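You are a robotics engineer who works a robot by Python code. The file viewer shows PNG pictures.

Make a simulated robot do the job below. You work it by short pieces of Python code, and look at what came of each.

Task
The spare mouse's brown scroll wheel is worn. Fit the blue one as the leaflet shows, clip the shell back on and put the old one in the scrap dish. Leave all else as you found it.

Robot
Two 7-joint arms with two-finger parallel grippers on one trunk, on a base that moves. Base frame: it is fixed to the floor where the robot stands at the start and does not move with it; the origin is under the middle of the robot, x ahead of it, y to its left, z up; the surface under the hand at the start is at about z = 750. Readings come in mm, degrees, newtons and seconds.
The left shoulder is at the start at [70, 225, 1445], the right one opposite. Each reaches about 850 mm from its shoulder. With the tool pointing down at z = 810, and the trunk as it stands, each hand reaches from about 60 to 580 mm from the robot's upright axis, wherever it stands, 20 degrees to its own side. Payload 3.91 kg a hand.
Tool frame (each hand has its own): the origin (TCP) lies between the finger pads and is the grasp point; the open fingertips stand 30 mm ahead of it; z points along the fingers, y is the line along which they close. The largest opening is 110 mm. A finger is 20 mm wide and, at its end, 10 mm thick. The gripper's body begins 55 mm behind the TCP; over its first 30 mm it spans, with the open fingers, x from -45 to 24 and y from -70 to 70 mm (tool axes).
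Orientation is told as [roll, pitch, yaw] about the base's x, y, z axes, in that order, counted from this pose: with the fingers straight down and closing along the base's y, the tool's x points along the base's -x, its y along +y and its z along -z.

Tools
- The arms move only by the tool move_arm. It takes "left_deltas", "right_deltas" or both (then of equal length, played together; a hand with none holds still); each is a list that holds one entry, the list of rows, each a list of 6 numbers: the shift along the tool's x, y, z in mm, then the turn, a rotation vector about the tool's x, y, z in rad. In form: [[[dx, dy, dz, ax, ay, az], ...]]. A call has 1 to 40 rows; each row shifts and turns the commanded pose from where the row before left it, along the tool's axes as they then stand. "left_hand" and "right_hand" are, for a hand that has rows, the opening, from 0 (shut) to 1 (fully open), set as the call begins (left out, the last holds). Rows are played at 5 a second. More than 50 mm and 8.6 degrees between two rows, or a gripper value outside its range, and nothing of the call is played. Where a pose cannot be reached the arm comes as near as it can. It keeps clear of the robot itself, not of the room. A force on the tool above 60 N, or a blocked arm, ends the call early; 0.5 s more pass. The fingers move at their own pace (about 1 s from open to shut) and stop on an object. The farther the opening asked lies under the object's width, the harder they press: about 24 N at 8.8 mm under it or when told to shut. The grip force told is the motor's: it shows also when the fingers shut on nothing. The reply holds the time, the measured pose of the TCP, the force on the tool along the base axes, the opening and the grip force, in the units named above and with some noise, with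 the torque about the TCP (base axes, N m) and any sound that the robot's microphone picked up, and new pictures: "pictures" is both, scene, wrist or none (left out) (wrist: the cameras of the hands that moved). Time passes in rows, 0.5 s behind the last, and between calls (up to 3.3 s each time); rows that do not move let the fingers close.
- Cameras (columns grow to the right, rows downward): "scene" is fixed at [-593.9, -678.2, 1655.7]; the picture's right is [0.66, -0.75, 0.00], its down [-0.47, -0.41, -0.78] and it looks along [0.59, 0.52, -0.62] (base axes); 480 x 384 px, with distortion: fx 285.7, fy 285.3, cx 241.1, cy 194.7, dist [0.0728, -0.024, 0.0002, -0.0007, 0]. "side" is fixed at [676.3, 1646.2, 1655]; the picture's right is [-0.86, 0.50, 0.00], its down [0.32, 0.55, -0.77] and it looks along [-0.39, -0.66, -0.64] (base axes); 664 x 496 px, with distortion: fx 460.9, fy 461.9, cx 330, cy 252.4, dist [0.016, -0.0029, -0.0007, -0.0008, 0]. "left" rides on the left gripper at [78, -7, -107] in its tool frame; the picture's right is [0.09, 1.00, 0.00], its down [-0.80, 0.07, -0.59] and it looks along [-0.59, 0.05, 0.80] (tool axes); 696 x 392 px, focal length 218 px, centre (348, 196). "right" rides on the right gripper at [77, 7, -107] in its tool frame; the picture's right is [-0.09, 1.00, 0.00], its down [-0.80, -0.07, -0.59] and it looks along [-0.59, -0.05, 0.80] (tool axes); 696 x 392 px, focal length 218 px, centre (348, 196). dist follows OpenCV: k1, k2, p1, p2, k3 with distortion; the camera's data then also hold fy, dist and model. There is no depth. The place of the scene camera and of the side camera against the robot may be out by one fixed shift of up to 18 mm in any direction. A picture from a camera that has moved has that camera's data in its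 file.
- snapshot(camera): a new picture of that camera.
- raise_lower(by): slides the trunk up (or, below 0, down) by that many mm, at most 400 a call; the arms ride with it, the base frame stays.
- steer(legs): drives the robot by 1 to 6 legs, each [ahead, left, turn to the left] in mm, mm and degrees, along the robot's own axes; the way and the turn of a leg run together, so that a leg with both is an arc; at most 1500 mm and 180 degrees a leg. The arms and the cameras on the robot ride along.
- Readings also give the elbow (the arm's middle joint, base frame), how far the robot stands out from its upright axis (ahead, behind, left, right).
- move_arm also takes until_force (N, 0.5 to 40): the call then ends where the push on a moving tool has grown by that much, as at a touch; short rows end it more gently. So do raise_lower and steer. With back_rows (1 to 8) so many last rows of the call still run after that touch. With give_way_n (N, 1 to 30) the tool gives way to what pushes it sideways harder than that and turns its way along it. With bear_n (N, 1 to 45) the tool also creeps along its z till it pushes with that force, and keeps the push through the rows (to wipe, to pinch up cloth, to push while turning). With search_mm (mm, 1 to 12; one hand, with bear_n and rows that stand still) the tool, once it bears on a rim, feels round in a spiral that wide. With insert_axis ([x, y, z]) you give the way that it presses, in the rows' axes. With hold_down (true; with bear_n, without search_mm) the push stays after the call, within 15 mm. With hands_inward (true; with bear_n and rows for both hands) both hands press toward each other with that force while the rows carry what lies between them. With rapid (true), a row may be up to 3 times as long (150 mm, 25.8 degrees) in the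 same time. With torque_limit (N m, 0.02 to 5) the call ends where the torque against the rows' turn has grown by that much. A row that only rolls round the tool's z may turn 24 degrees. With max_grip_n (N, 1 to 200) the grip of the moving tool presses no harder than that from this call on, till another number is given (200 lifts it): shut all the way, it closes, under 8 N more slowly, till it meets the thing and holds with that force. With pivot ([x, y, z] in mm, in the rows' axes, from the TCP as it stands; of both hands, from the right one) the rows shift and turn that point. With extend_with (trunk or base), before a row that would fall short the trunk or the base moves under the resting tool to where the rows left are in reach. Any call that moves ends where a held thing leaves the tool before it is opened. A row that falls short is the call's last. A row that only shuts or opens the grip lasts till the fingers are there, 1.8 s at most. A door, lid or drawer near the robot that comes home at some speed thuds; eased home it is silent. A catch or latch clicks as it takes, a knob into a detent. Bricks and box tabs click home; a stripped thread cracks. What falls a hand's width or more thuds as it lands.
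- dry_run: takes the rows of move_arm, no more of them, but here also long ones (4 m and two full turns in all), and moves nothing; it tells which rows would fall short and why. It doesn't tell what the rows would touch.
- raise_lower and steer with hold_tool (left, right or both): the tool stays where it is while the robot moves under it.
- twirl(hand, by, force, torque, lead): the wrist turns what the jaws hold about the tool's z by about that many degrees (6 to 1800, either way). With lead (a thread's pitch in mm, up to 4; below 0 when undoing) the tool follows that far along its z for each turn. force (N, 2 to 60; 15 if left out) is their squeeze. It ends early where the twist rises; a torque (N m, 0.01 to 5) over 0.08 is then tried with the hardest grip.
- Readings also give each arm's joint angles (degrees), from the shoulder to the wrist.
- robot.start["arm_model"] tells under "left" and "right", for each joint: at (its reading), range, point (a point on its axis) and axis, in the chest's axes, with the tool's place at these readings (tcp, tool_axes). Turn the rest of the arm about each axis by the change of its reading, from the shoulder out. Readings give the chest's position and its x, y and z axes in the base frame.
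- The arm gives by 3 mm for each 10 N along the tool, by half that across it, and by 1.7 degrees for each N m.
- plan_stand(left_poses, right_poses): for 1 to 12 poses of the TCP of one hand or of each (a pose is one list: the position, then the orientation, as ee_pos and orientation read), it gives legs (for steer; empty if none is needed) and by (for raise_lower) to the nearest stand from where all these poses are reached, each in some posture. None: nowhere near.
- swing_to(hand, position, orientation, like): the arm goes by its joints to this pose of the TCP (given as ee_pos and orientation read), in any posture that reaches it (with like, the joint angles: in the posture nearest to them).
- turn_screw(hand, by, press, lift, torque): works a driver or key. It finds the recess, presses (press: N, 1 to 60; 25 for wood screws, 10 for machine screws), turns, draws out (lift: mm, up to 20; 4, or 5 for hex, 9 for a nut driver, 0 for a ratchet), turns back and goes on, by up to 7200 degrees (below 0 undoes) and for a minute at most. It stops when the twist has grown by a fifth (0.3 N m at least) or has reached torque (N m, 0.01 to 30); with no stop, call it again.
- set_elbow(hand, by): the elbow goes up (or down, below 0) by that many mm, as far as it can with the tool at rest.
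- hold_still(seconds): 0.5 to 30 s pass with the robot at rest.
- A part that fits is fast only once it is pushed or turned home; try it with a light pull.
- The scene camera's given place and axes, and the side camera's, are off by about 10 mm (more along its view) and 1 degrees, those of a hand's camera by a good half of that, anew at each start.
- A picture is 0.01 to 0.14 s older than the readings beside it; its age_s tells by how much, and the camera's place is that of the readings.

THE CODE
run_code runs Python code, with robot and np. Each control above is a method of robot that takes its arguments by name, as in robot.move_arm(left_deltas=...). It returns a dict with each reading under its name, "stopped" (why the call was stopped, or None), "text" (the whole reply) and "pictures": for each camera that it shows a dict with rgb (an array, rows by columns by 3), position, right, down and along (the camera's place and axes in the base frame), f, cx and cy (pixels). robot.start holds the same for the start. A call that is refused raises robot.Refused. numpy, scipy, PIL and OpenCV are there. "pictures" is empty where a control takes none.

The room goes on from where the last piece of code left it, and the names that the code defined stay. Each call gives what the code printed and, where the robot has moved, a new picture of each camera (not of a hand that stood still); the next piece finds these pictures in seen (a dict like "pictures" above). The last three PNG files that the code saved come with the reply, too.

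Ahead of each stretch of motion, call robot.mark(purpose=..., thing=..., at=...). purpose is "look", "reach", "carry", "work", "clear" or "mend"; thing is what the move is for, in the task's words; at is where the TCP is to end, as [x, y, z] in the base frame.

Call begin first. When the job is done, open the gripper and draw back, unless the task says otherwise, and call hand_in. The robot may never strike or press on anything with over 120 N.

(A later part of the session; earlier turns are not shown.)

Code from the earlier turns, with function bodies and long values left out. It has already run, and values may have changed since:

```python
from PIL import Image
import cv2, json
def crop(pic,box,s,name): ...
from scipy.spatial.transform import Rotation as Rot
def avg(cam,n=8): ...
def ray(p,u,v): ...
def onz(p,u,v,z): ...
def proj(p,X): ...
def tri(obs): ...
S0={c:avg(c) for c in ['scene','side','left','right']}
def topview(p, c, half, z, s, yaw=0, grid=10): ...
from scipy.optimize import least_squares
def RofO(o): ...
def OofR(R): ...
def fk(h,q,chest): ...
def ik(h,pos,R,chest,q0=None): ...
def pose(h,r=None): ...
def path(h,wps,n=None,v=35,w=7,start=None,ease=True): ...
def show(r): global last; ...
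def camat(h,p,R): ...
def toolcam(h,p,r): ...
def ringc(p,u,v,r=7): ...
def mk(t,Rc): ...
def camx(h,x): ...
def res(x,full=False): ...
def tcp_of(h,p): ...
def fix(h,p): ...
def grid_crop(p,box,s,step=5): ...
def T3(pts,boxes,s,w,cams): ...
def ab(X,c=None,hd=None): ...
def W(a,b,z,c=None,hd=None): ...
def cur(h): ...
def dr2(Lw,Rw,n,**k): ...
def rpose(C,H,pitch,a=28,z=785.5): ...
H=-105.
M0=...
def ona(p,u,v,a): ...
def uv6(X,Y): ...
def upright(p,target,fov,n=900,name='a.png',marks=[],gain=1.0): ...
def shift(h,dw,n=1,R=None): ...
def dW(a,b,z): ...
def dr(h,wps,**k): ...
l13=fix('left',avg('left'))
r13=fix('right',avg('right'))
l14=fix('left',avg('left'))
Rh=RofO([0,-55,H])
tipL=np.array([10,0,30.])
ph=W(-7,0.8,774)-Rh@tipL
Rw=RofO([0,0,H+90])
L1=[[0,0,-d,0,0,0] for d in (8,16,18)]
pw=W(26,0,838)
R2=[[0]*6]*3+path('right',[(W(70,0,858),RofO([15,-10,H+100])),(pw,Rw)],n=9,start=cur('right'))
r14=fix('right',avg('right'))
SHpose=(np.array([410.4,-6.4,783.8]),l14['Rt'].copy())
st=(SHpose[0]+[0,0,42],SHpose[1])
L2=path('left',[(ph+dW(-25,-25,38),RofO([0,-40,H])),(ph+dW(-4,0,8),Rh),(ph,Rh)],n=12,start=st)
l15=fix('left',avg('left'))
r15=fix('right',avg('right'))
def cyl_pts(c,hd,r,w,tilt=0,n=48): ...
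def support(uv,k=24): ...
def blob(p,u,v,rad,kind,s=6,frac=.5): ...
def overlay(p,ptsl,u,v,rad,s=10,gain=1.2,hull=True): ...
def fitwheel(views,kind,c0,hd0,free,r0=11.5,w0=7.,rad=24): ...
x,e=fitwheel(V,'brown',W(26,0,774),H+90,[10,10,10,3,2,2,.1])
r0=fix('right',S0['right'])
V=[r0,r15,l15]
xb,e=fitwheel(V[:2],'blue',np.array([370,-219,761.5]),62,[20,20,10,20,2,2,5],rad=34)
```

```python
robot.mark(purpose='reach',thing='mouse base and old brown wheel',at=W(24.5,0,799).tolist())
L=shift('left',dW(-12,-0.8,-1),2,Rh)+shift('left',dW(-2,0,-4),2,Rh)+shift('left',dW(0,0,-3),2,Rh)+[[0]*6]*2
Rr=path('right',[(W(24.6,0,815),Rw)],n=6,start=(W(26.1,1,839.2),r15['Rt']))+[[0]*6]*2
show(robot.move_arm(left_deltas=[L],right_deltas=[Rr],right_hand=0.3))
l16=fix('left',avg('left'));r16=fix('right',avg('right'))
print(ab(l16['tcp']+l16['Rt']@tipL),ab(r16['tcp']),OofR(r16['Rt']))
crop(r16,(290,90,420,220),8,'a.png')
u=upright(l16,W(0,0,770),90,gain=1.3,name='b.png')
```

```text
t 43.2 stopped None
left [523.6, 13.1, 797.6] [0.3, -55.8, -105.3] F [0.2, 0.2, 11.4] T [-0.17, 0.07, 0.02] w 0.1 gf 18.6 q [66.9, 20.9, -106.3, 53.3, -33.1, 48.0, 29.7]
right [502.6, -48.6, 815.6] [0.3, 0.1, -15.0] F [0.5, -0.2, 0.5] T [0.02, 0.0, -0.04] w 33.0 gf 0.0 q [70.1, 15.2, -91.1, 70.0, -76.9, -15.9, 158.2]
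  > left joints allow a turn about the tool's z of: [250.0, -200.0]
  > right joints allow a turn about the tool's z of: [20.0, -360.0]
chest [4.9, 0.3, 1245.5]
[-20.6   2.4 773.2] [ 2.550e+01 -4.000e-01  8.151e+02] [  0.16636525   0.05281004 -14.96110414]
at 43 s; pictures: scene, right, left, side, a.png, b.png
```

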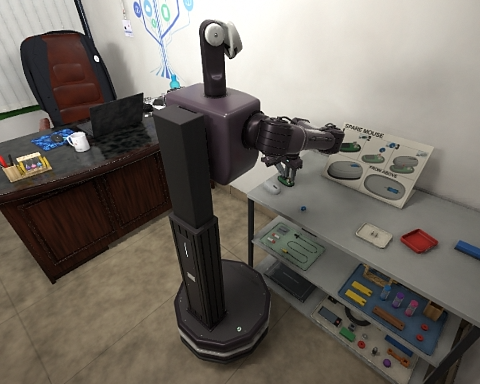

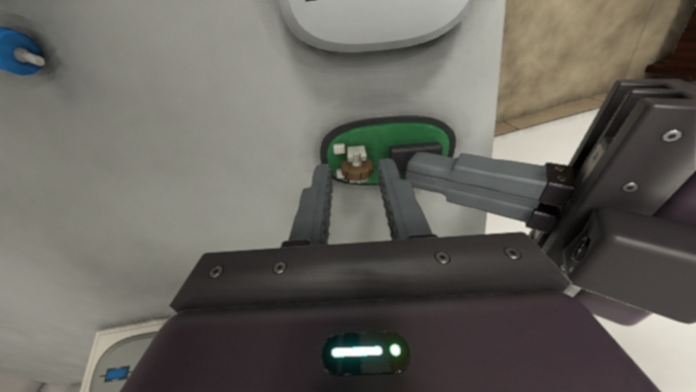

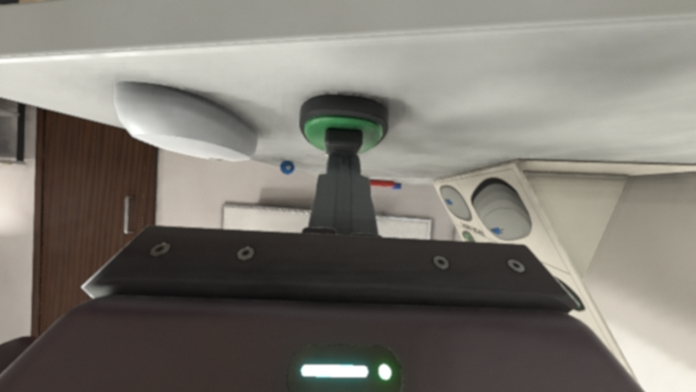

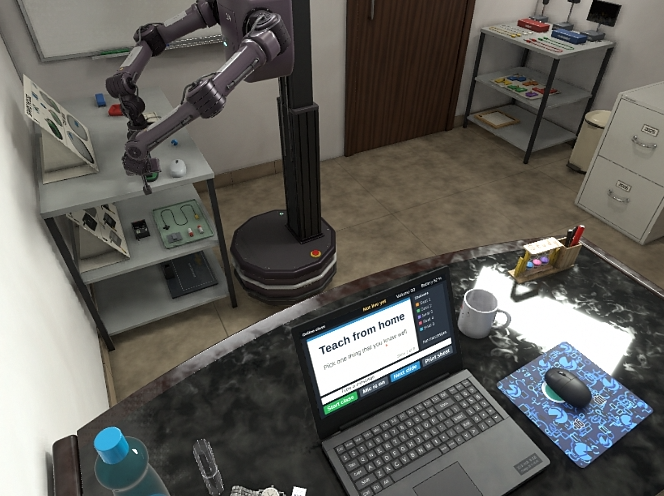

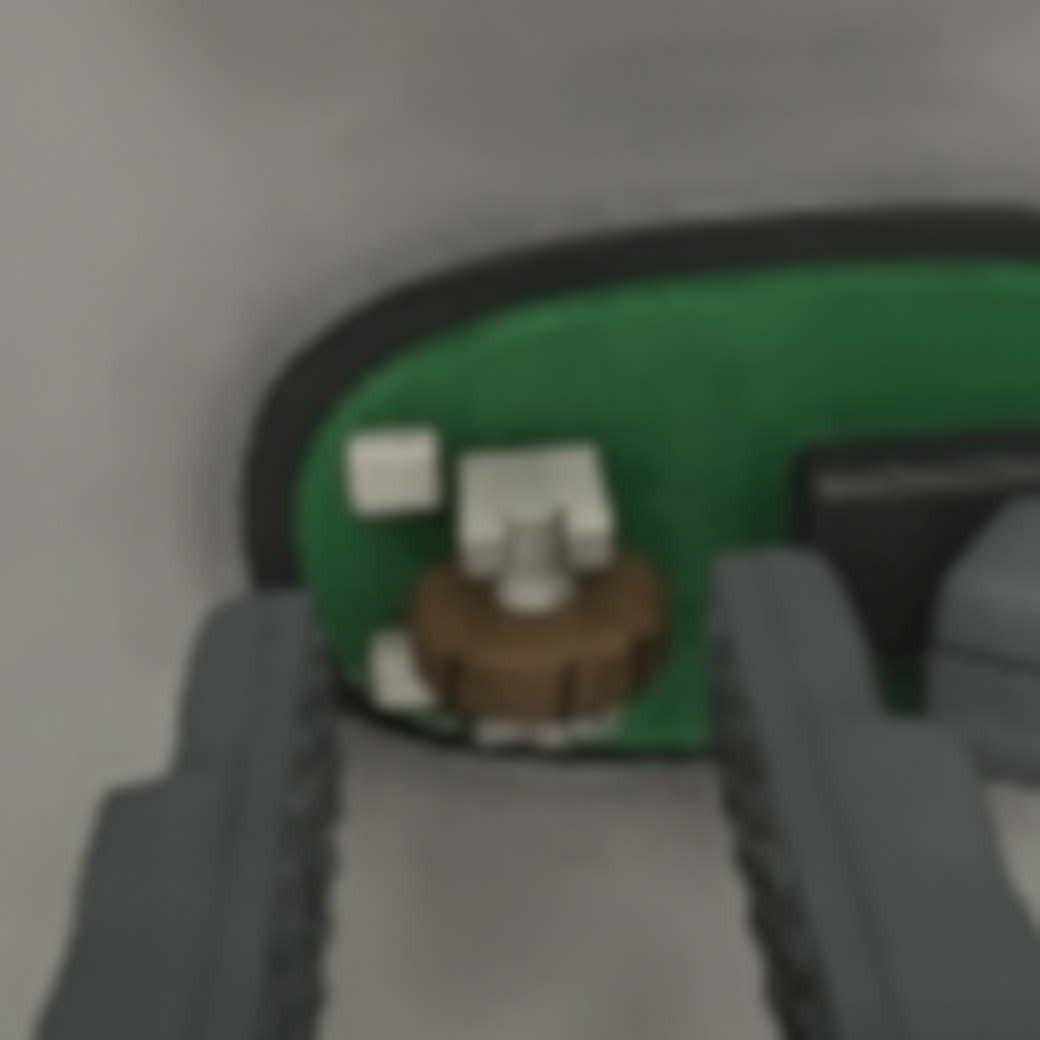

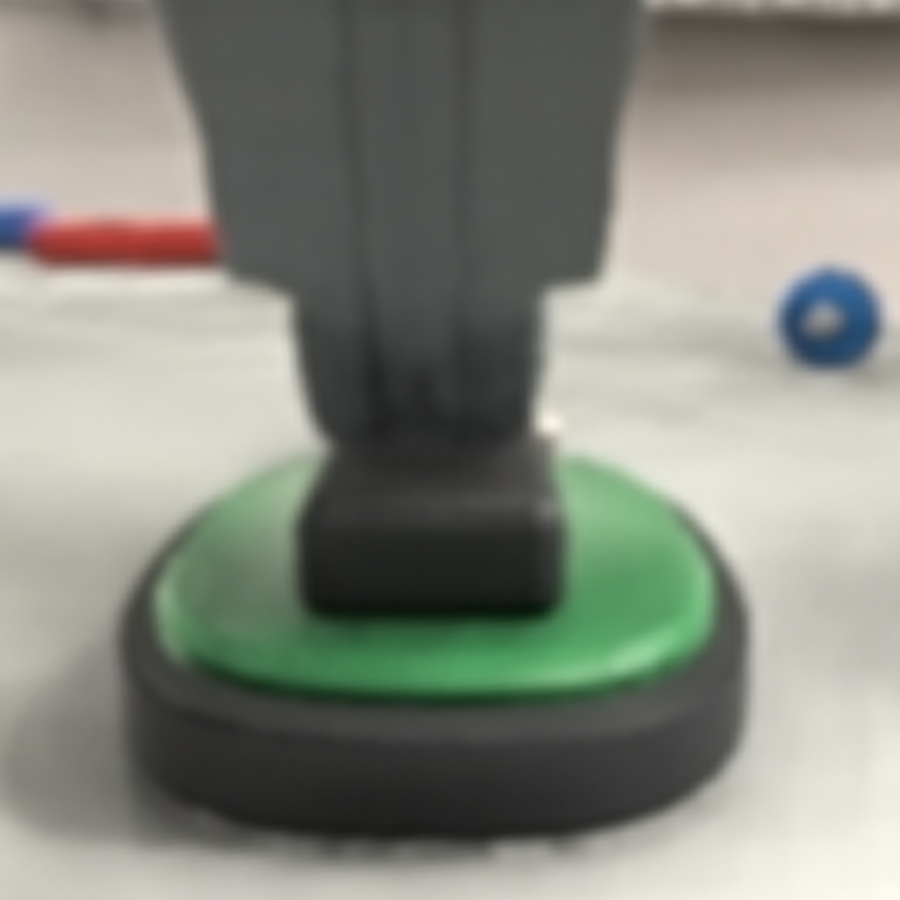

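```python
Rr=shift('right',dW(-0.9,0.2,-12),2,Rw)+shift('right',dW(0,0,-4),1,Rw)
L=shift('left',dW(0,0,-1.5),3,Rh)
show(robot.move_arm(left_deltas=[L],right_deltas=[Rr]))
r17=fix('right',avg('right'));print(ab(r17['tcp']))
show(robot.move_arm(right_deltas=[[[0]*6]*3],right_hand=0.0))
r18=fix('right',avg('right'));print(ab(r18['tcp']),OofR(r18['Rt']))
Image.fromarray(np.hstack([grid_crop(p,(315,125,400,215),8) for p in (r17,r18)])).save('a.png')
```

```text
t 44.2 stopped None
left [522.7, 12.9, 797.9] [0.7, -55.9, -105.4] F [0.5, 0.6, 16.0] T [-0.28, 0.07, -0.01] w 0.1 gf 18.2 q [66.7, 20.5, -106.3, 52.5, -32.9, 48.4, 29.6]
right [504.8, -48.6, 803.6] [0.5, -0.2, -15.0] F [-2.2, -2.0, 8.1] T [0.19, 0.03, -0.02] w 33.1 gf 0.0 q [68.9, 14.4, -91.6, 67.7, -74.9, -16.1, 156.3]
  > left joints allow a turn about the tool's z of: [250.0, -200.0]
  > right joints allow a turn about the tool's z of: [20.0, -360.0]
chest [2.5, -0.4, 1246.1]
[ 24.9  -0.  802. ]
t 45.4 stopped None
left [522.8, 12.9, 797.9] [0.5, -56.0, -105.5] F [-0.6, 0.2, 15.1] T [-0.28, 0.06, -0.03] w 0.1 gf 18.3 q [66.7, 20.6, -106.3, 52.6, -32.9, 48.4, 29.6]
right [503.8, -48.0, 800.5] [0.4, -0.5, -14.9] F [-0.1, 1.1, 5.0] T [0.01, 0.0, 0.01] w 23.7 gf 23.3 q [68.9, 14.3, -91.8, 67.9, -74.8, -16.6, 156.6]
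  > right joints allow a turn about the tool's z of: [20.0, -360.0]
chest [2.5, 0.7, 1245.4]
[ 23.4   0.9 801.3] [  0.25305271  -0.45321001 -14.95226993]
at 45 s; pictures: scene, right, side, a.png
```

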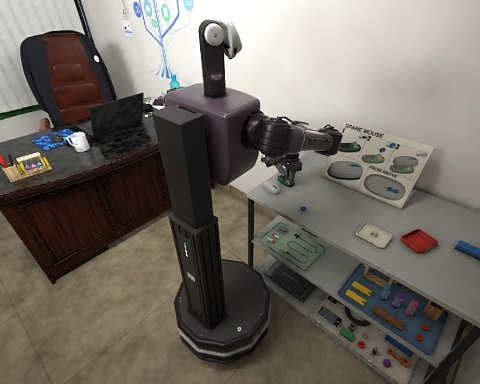

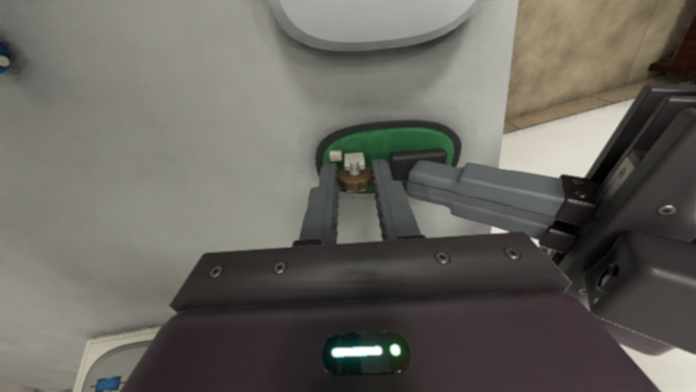

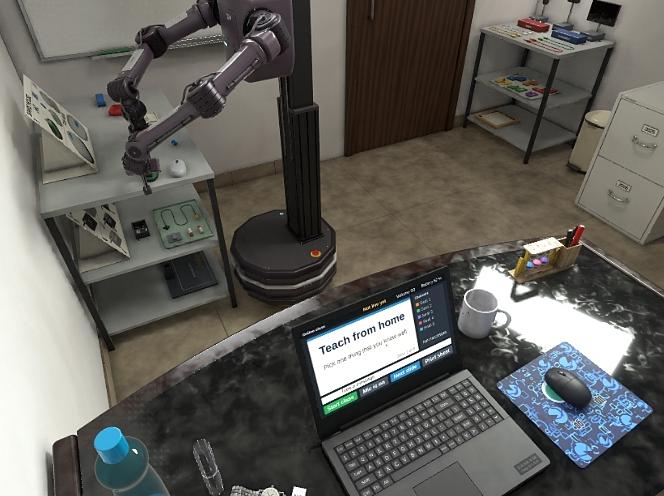

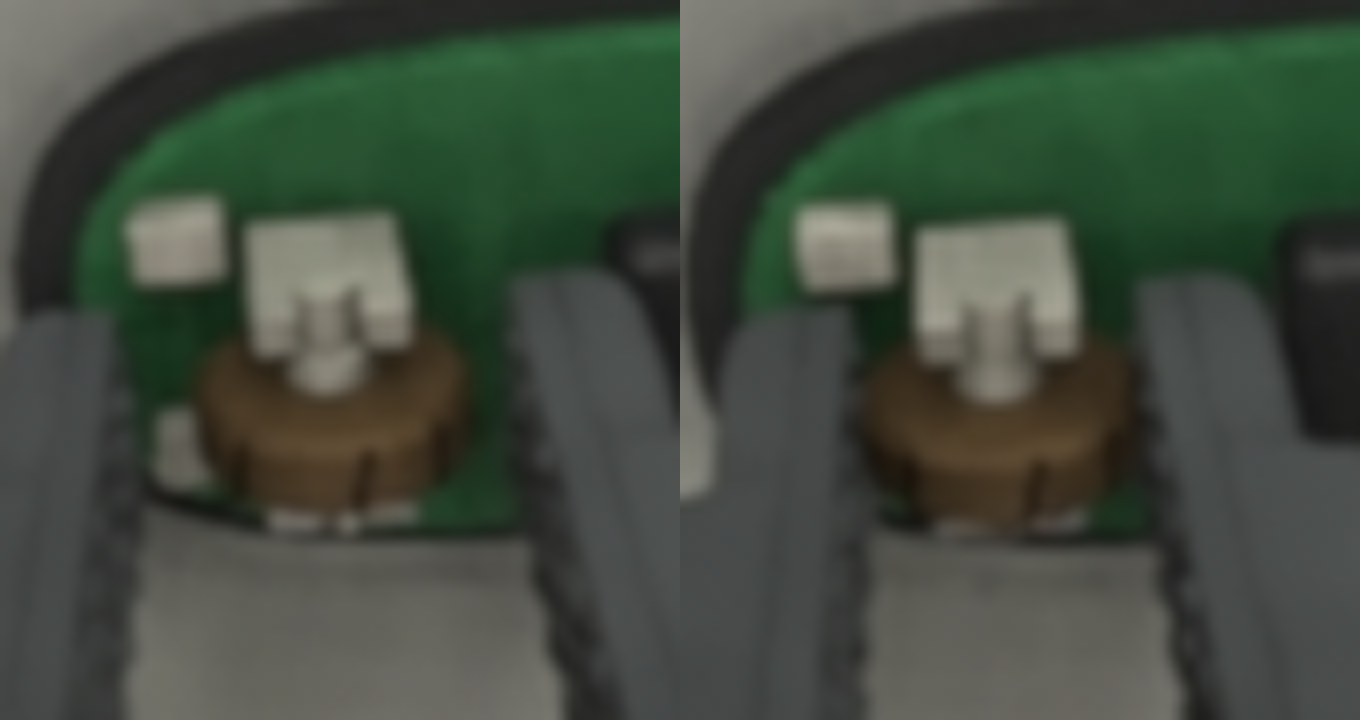

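```python
robot.mark(purpose='work',thing='old brown wheel (pull out)',at=W(24,0.5,806).tolist())
show(robot.move_arm(right_deltas=[[[0,0,-1.3,0,0,0]]*5]))
r19=fix('right',avg('right'));print(ab(r19['tcp']),OofR(r19['Rt']))
Image.fromarray(np.hstack([grid_crop(p,(315,125,400,215),8) for p in (r18,r19)])).save('a.png')
```

```text
t 46.7 stopped None
left [523.0, 12.7, 797.9] [0.5, -56.0, -105.5] F [0.4, 0.1, 14.7] T [-0.24, 0.09, 0.01] w 0.1 gf 18.4 q [66.7, 20.7, -106.3, 52.8, -32.9, 48.3, 29.6]
right [504.6, -49.2, 805.8] [0.3, -0.5, -15.1] F [-0.3, 1.1, 0.4] T [0.0, 0.01, -0.02] w 23.7 gf 24.1 q [69.2, 14.7, -91.4, 68.9, -75.7, -16.8, 157.3]
  > right joints allow a turn about the tool's z of: [20.0, -360.0]
chest [2.1, -0.2, 1245.3]
[ 2.450e+01 -6.000e-01  8.064e+02] [  0.12170118  -0.4462942  -14.98659161]
at 47 s; pictures: scene, right, side, a.png
```

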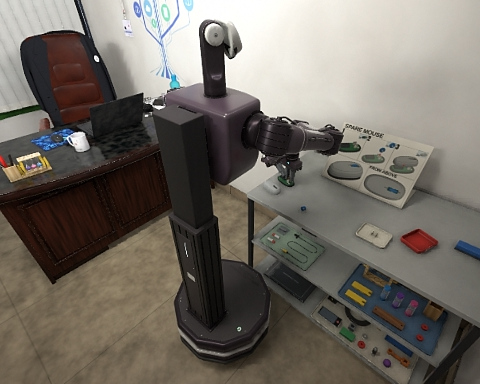

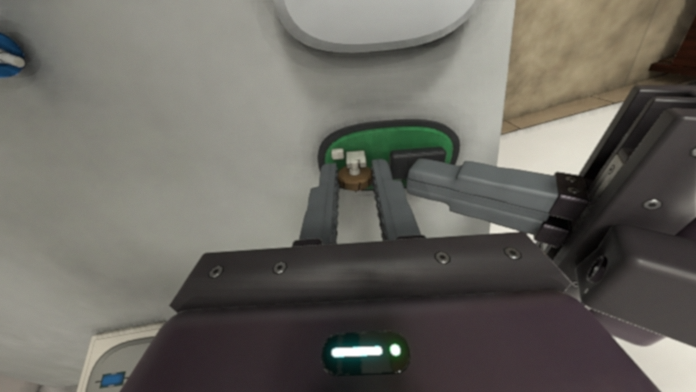

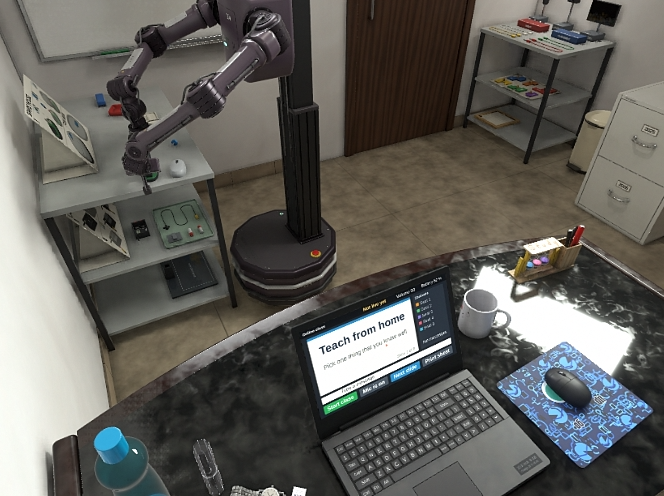

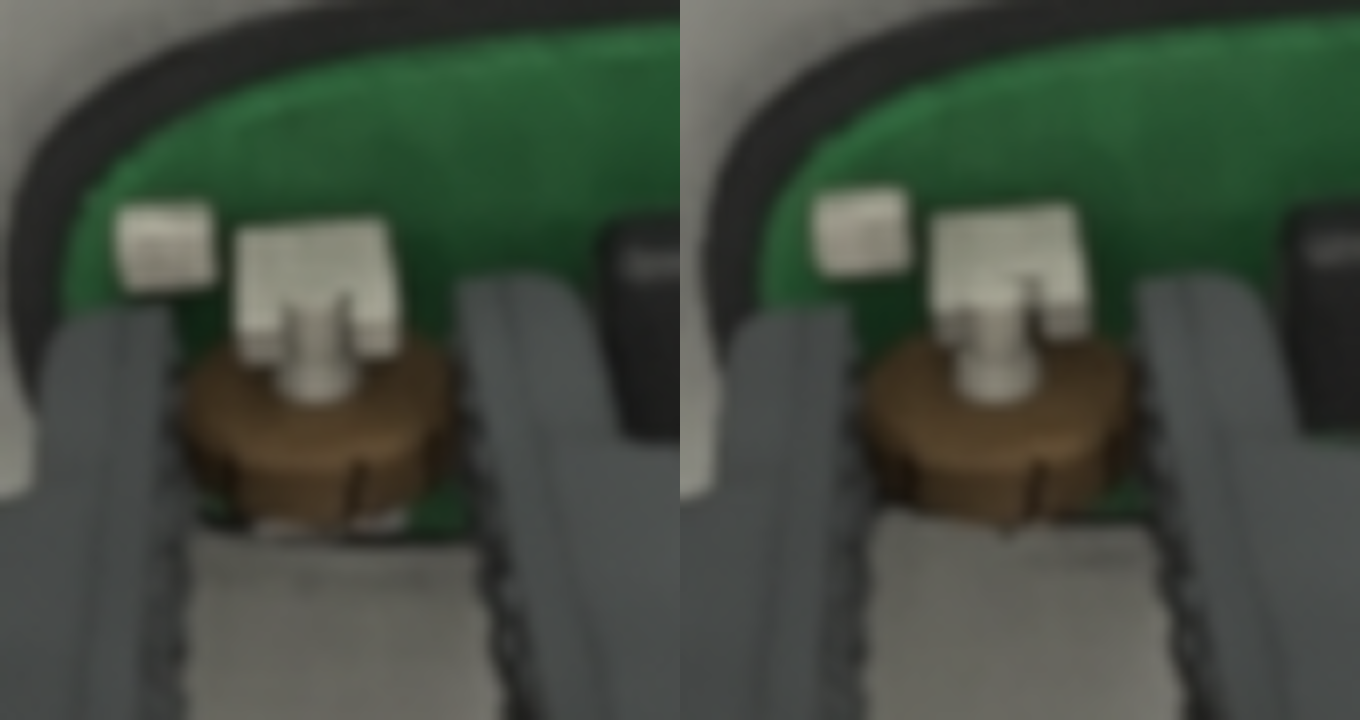

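```python
SEAT=dict(tcp=W(24.2,0.3,800.9),R=r18['Rt'].copy(),pic=r18)
OW=np.array([418.,-275]);Ry=RofO([0,0,50])
robot.mark(purpose='carry',thing='old brown wheel',at=[418,-275,786.5])
st=(W(24.5,-0.3,806),r19['Rt'])
Rr=[[0,0,-6,0,0,0],[0,0,-12,0,0,0]]
Rr+=path('right',[([490,-85,838],RofO([0,0,-8])),([428,-250,826],RofO([0,0,44])),([418,-275,793],Ry)],n=13,start=(st[0]+[0,0,18],st[1]))
L=shift('left',[0,0,2.0],2,Rh)+[[0]*6]*13
d=robot.dry_run(left_deltas=[L],right_deltas=[Rr])['text'];print(d,np.degrees(np.abs(np.array(Rr)[:,5]).max()))
if 'every row' in d:
    show(robot.move_arm(left_deltas=[L],right_deltas=[Rr]))
    r20=fix('right',avg('right'))
    show(robot.move_arm(right_deltas=[[[0,0,1.5,0,0,0]]*6],until_force=2.0))
    r21=fix('right',avg('right'));print(r20['tcp'],r21['tcp'])
    crop(r21,(320,120,560,220),5,'a.png')
```

```text
every row is in reach 6.472819897381031
t 50.2 stopped None
left [522.5, 13.6, 798.4] [0.1, -55.6, -105.3] F [0.4, -0.5, 11.4] T [-0.22, 0.04, 0.04] w 0.1 gf 18.5 q [67.1, 21.2, -106.1, 53.8, -33.3, 47.8, 29.9]
right [418.3, -275.3, 789.8] [0.0, 0.1, 49.8] F [-0.5, 0.4, 1.2] T [-0.06, -0.04, 0.0] w 23.7 gf 23.7 q [74.2, 56.1, -106.0, 99.8, -62.6, -13.6, 81.7]
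  > left joints allow a turn about the tool's z of: [250.0, -200.0]
  > right joints allow a turn about the tool's z of: [90.0, -260.0]
chest [4.5, -2.5, 1242.4]
t 51.6 stopped stopped in row 5 (right hand): the force on the tool changed by as much as was asked; the commanded pose now lies on the row's line, as far along as the tool got
left [523.2, 13.9, 798.0] [0.0, -55.7, -105.2] F [1.1, 1.0, -0.3] T [0.03, -0.02, 0.01] w 0.1 gf 18.2 q [67.2, 21.3, -105.9, 54.1, -33.5, 47.7, 29.8]
right [420.2, -276.7, 787.5] [0.2, 0.2, 49.9] F [-0.5, 0.0, 0.4] T [-0.03, -0.05, 0.03] w 23.7 gf 23.5 q [73.8, 56.0, -106.0, 99.4, -62.2, -13.6, 81.5]
  > right joints allow a turn about the tool's z of: [90.0, -260.0]
  > stopped in row 5 (right hand): the force on the tool changed by as much as was asked; the commanded pose now lies on the row's line, as far along as the tool got
chest [5.9, -0.1, 1243.2]
[ 417.50835055 -274.35228736  792.22022077] [ 417.74774561 -275.30750285  786.96043194]
at 52 s; pictures: scene, right, side, a.png
```

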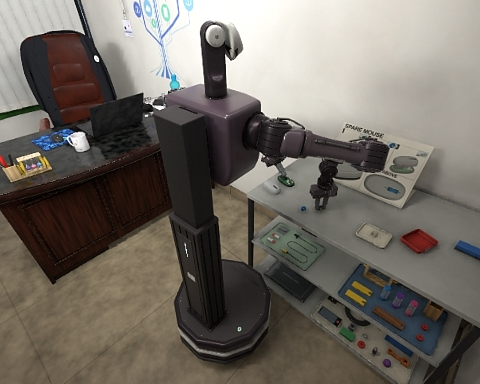

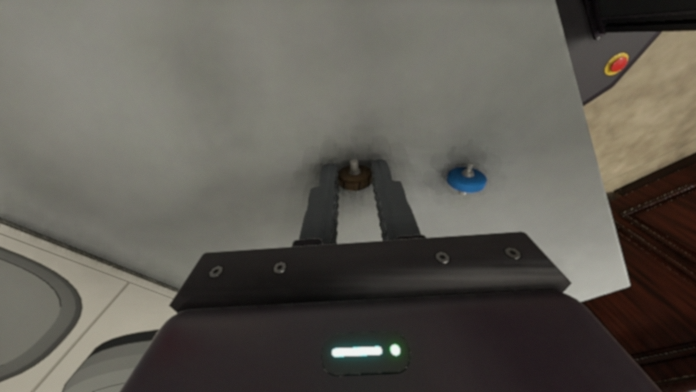

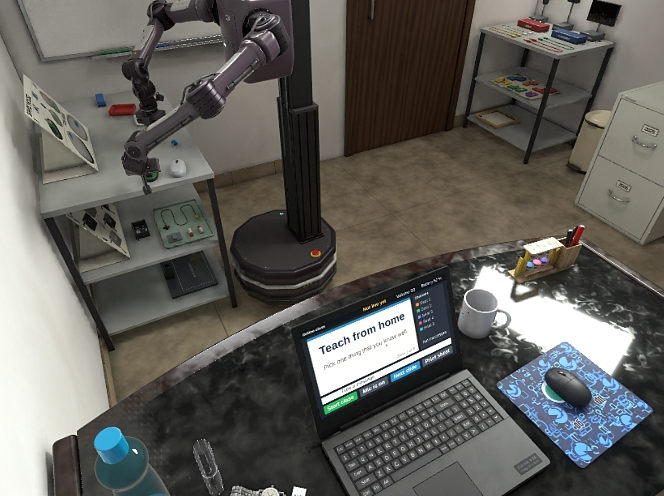

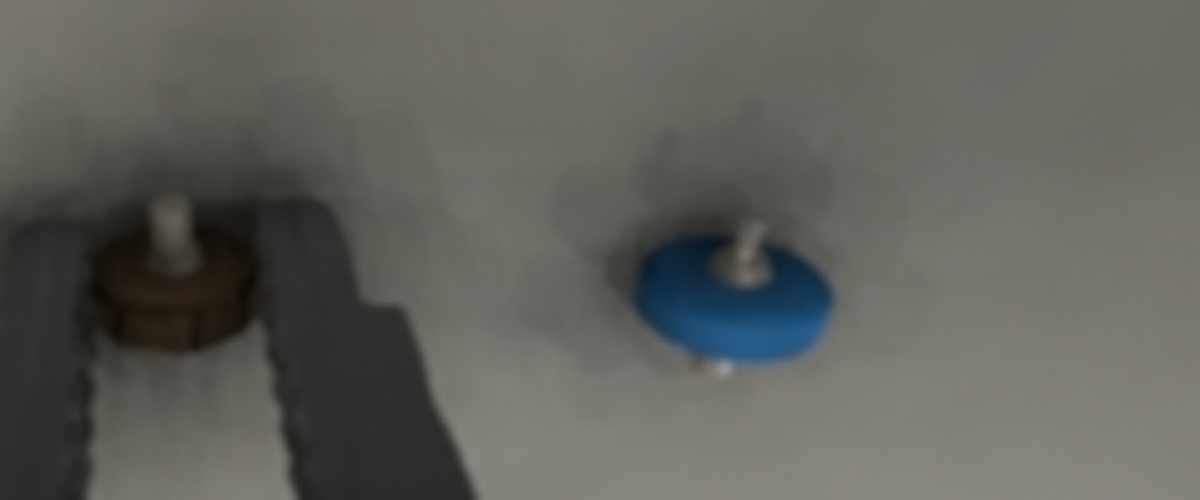

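```python
r21=fix('right',avg('right',24))
def cr(p,u,v,rad=22,s=14,gain=1.5):
    x0,y0=max(int(u-rad),0),max(int(v-rad),0)
    c=cv2.resize(p['f32'][y0:y0+2*rad,x0:x0+2*rad],None,fx=s,fy=s,interpolation=cv2.INTER_LANCZOS4)
    b=cv2.GaussianBlur(c,(0,0),s*1.2)
    return np.clip((c+0.8*(c-b))*gain,0,255).astype(np.uint8)
Image.fromarray(np.vstack([np.hstack([cr(r21,355,176),cr(r21,467,178)]),np.hstack([cr(r20,355,176),cr(r20,463,175)])])).save('a.png')
Image.fromarray(np.vstack([np.hstack([cr(r15,356,153,gain=1.2),cr(r0,332,80,gain=1.4)]),np.hstack([cr(r15,70,52,gain=1.2),cr(r16,30,56,gain=1.2)])])).save('b.png')
l21=fix('left',avg('left'))
crop(l21,(230,120,420,210),6,'c.png')
```

```text
at 52 s; pictures: a.png, b.png, c.png
```

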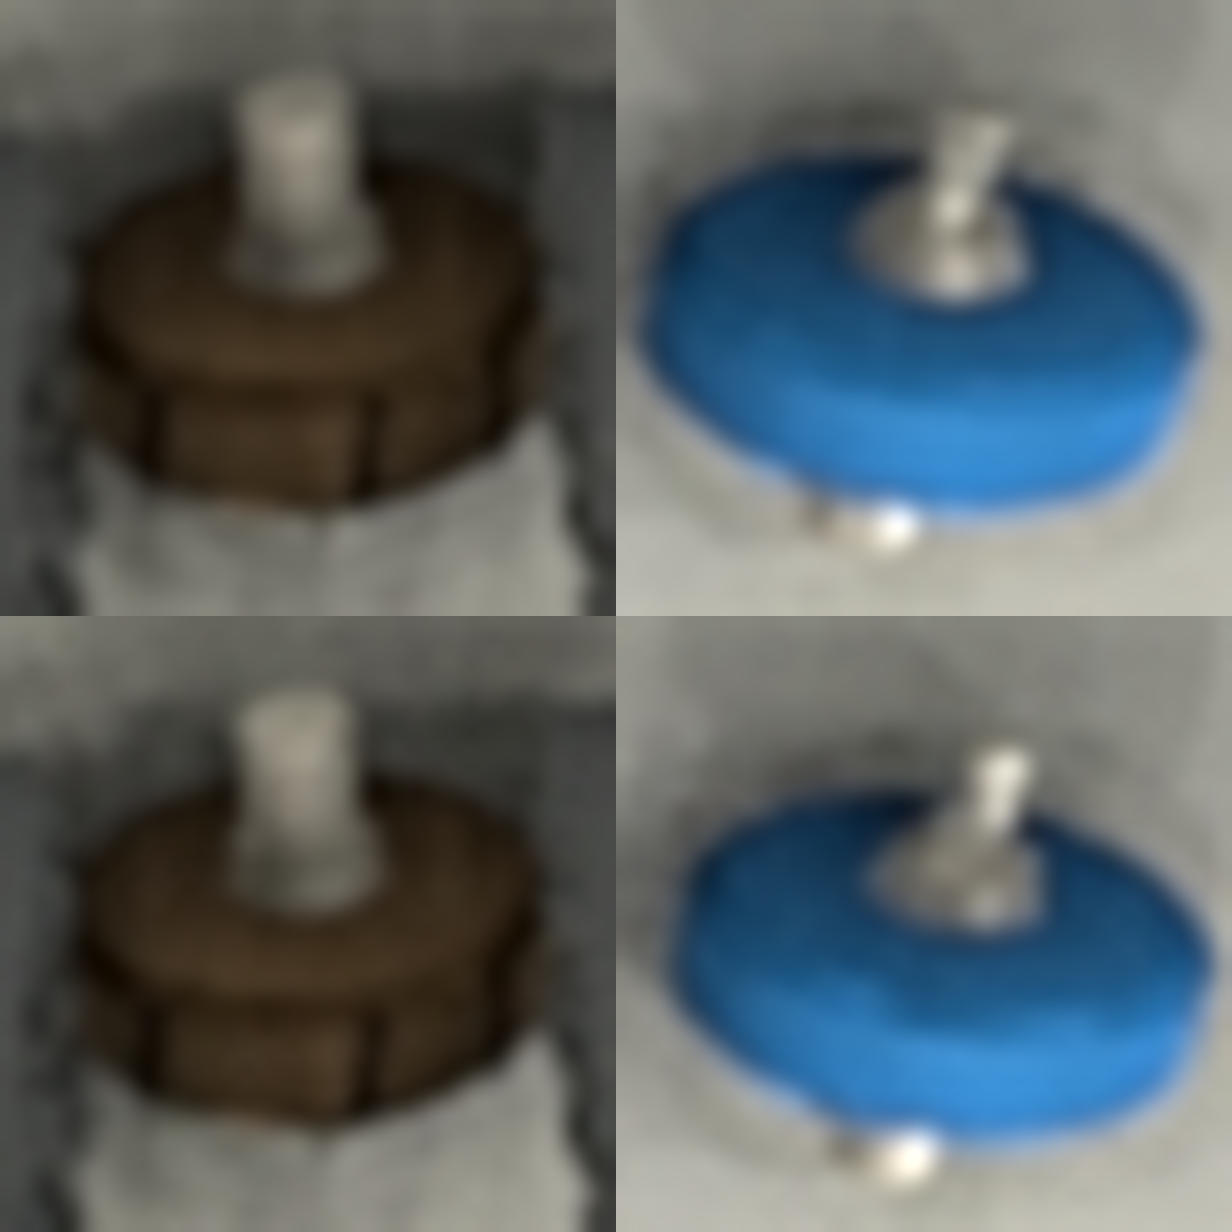

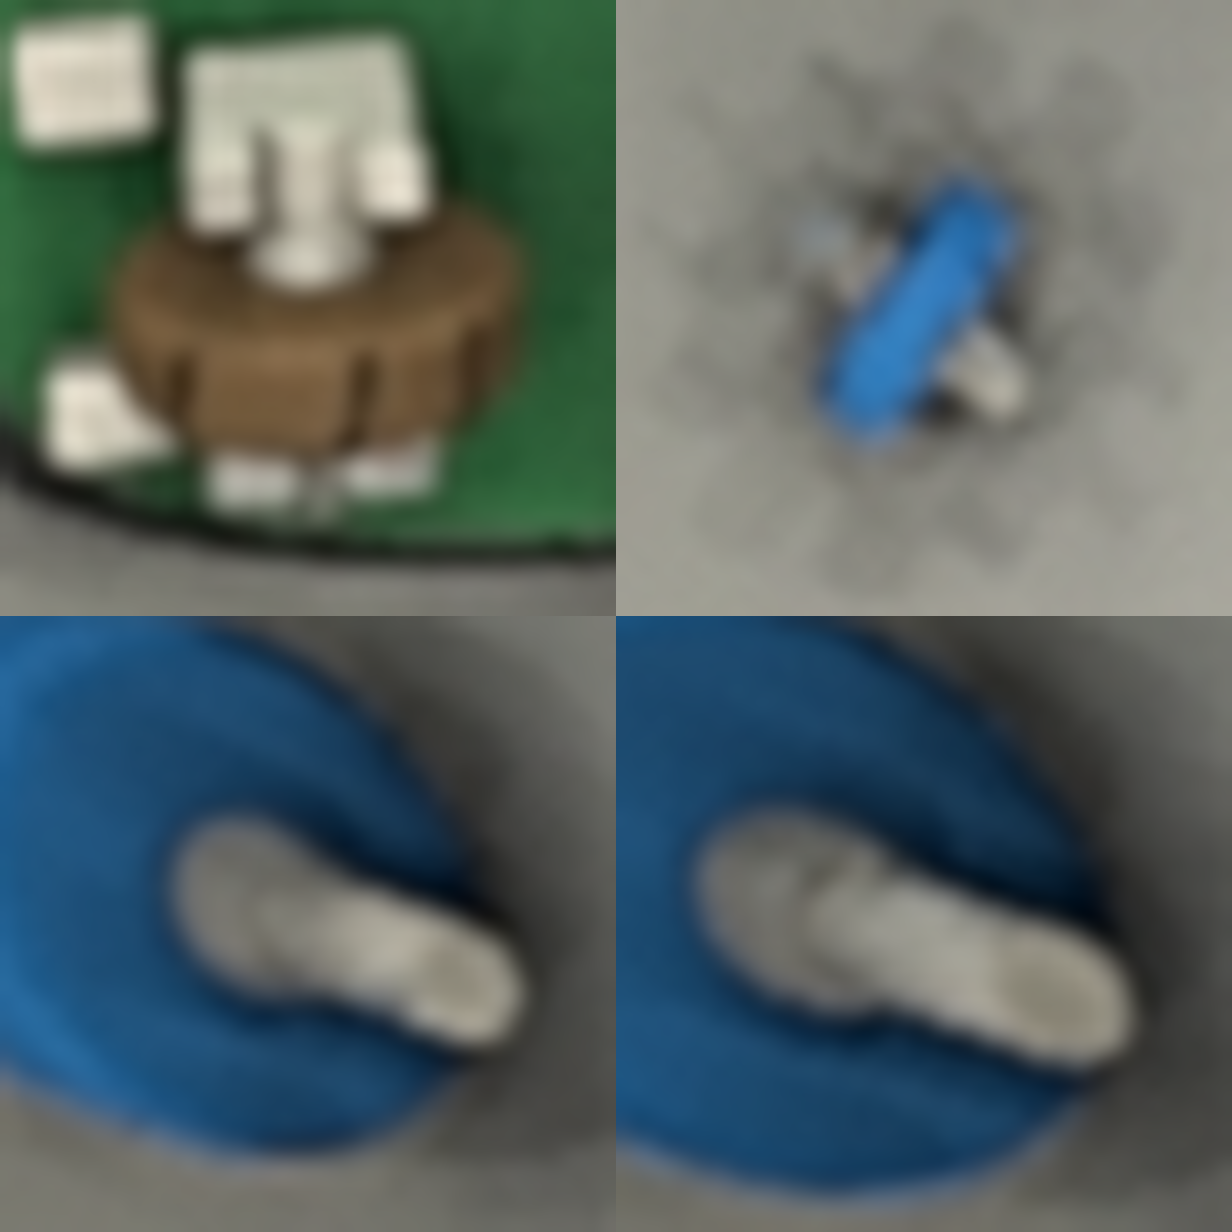

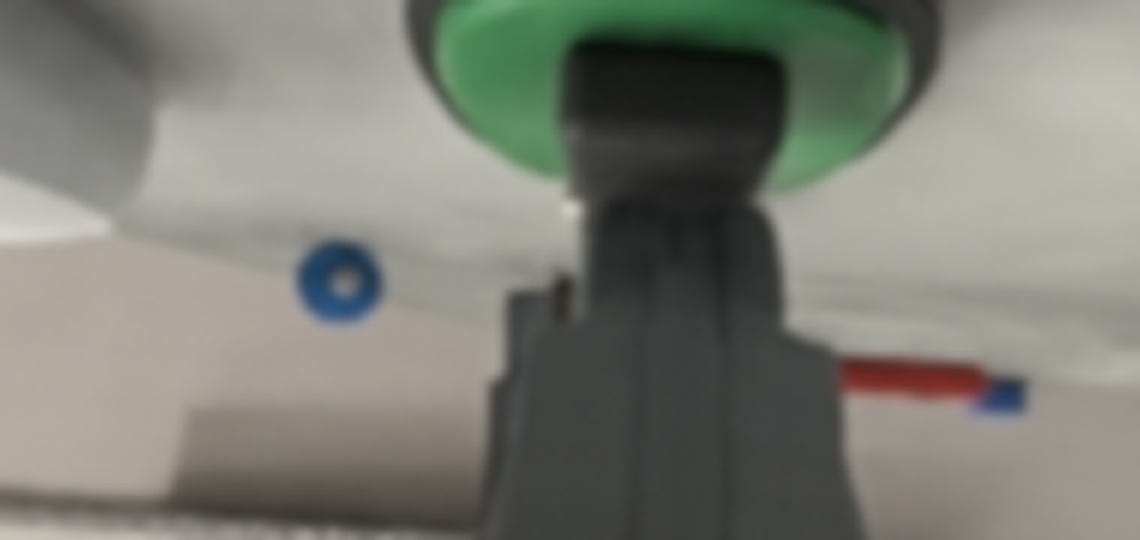

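```python
V=[r20,r21,r15]
xb,e=fitwheel(V,'blue',np.array([366,-218,761.7]),50,[20,20,.5,20,1,1,.5],r0=12,w0=6.7,rad=34);print(xb.round(1),e)
V=[r20,r21]
xb2,e=fitwheel(V,'blue',np.array([366,-218,761.7]),50,[20,20,.3,20,1,1,.5],r0=12,w0=6.7,rad=34);print(xb2.round(1),e)
# axle ends in r21
a1=onz(r21,445+(975-616)/14,156+128/14,761.7);a2=onz(r21,445+(872-616)/14,156+525/14,764.4)
print(a1,a2,np.degrees(np.arctan2(*(a2-a1)[[1,0]])))
Image.fromarray(np.hstack([topview(p,xb2[:2],22,761.7,13,yaw=50,grid=5) for p in (r21,r0)])).save('a.png')
Rins=RofO([0,0,H+270])@Rot.from_euler('x',6,degrees=True).as_matrix();print('lean (tool z in a,b)',ab(np.r_[M0,0]+Rins[:,2]*100))
Rr=path('right',[([418,-275,812],Ry),([366,-218,812],Ry),([366,-218,787.5],Ry),([366,-218,830],Ry),([440,-130,840],RofO([0,0,110])),(W(26,0,825),Rins),(W(26,0,800),Rins)],n=36,start=cur('right'),v=15)
L=shift('left',dW(-12,0,24),3,Rh)+[[0]*6]*33
print(robot.dry_run(left_deltas=[L],right_deltas=[Rr])['text'])
```

```text
[ 3.654e+02 -2.169e+02  7.613e+02  4.940e+01  1.180e+01  5.300e+00
 -4.000e-01] [1.53 1.2  1.26]
[ 364.6 -216.9  761.6   45.8   11.6    6.3   -0. ] [1.15 1.02]
[ 356.95680411 -227.30699001  761.7       ] [ 371.68399998 -212.00708878  764.4       ] 46.092667137595306
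lean (tool z in a,b) [-10.5  -0.  -99.5]
every row is in reach
at 52 s; pictures: scene, side, a.png
```

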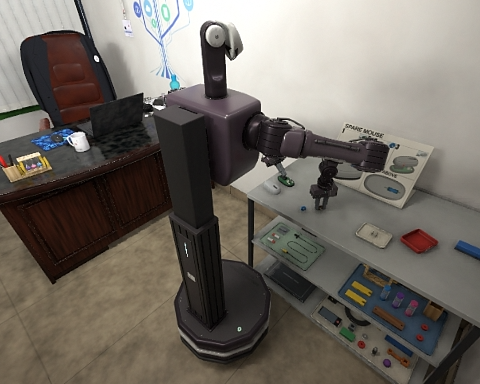

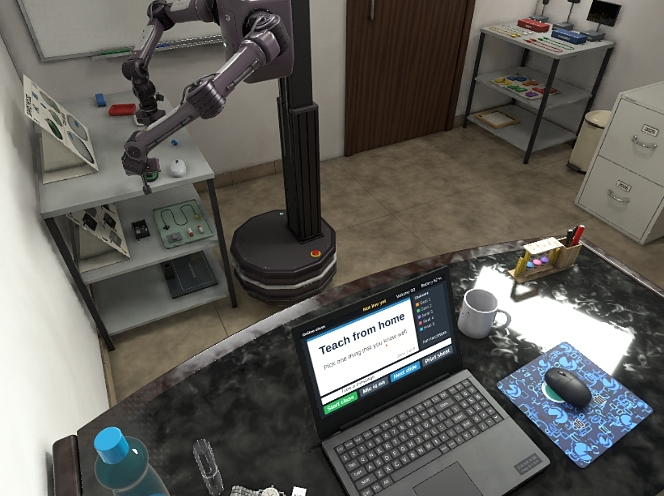

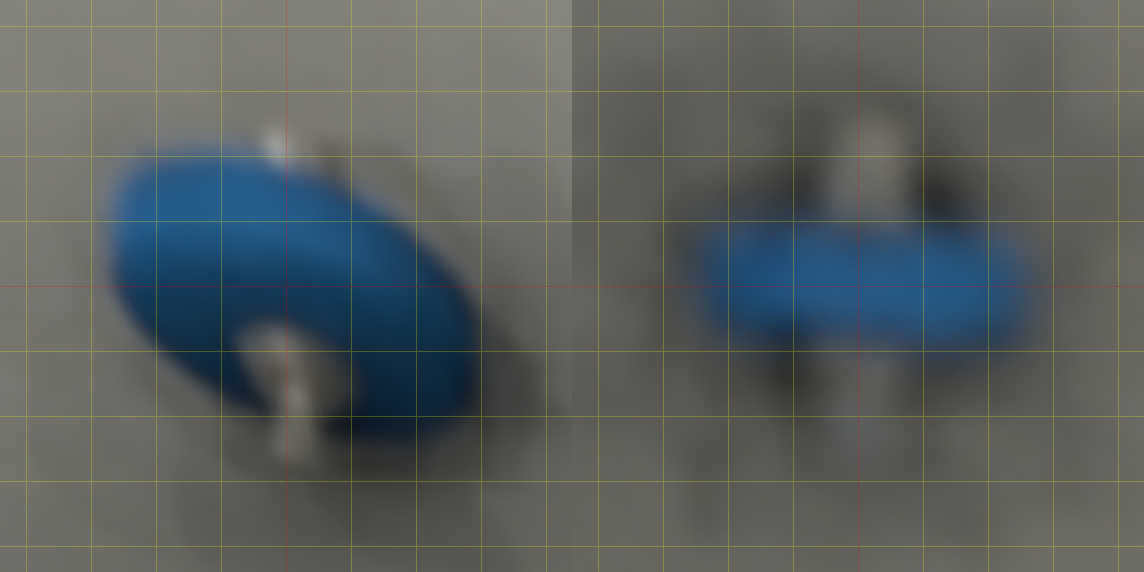

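```python
robot.mark(purpose='clear',thing='old brown wheel',at=[418,-275,810])
show(robot.move_arm(right_deltas=[[[0]*6,[0]*6,[0,0,-8,0,0,0],[0,0,-14,0,0,0]]],right_hand=0.34))
robot.mark(purpose='reach',thing='blue wheel',at=[365.2,-217.3,787.5])
Rb=RofO([0,0,47.5])
Rr=path('right',[([392,-246,814],Rb),([365.2,-217.3,808],Rb)],n=5,start=(np.array([418.3,-275.5,809]),r21['Rt']))
L=shift('left',dW(-8,0,26),5,Rh)
show(robot.move_arm(left_deltas=[L],right_deltas=[Rr]))
r22=fix('right',avg('right'));l22=fix('left',avg('left'));print(r22['tcp'],OofR(r22['Rt']))
xb,e=fitwheel([r22],'blue',np.array([365.2,-217.3,761.7]),47.5,[20,20,.2,20,1,1,.5],r0=12,w0=6.7,rad=30);print(xb.round(1),e,r22['Rt'].T@(xb[:3]-r22['tcp']))
crop(r22,(220,110,420,210),6,'a.png')
u=upright(l22,W(20,0,772),70,gain=1.3,name='b.png')
```

```text
t 53.9 stopped None
left [523.0, 13.9, 798.0] [0.0, -55.6, -105.3] F [-0.3, -0.8, 0.4] T [0.0, -0.01, 0.01] w 0.1 gf 18.3 q [67.2, 21.3, -106.0, 54.1, -33.5, 47.7, 29.8]
right [418.1, -275.3, 810.4] [0.2, 0.1, 49.9] F [0.3, -0.4, -0.1] T [0.0, -0.01, -0.01] w 37.5 gf 0.1 q [75.7, 57.5, -104.4, 102.2, -65.5, -12.9, 83.0]
  > right joints allow a turn about the tool's z of: [90.0, -260.0]
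chest [5.7, -0.1, 1243.3]
t 55.3 stopped None
left [524.3, 22.3, 824.2] [0.0, -55.6, -105.2] F [-0.1, -0.6, -0.1] T [0.04, -0.02, 0.02] w 0.1 gf 18.3 q [69.7, 25.0, -104.6, 59.4, -35.6, 46.5, 30.5]
right [363.5, -216.5, 808.2] [-0.1, -0.1, 47.4] F [0.1, 0.3, -0.6] T [0.0, -0.01, 0.0] w 37.5 gf 0.1 q [72.2, 54.8, -103.9, 113.3, -67.0, -20.6, 97.9]
  > left joints allow a turn about the tool's z of: [250.0, -180.0]
  > right joints allow a turn about the tool's z of: [80.0, -280.0]
chest [4.5, 0.6, 1242.2]
[ 362.78501607 -215.62988109  808.88952035] [ 0.11205639 -0.07607773 47.52830463]
[ 363.7 -216.7  761.7   48.7   11.8    6.1   -0. ] [0.23] [ 0.24445793 -1.44406717 47.18791884]
at 55 s; pictures: scene, right, left, side, a.png, b.png
```

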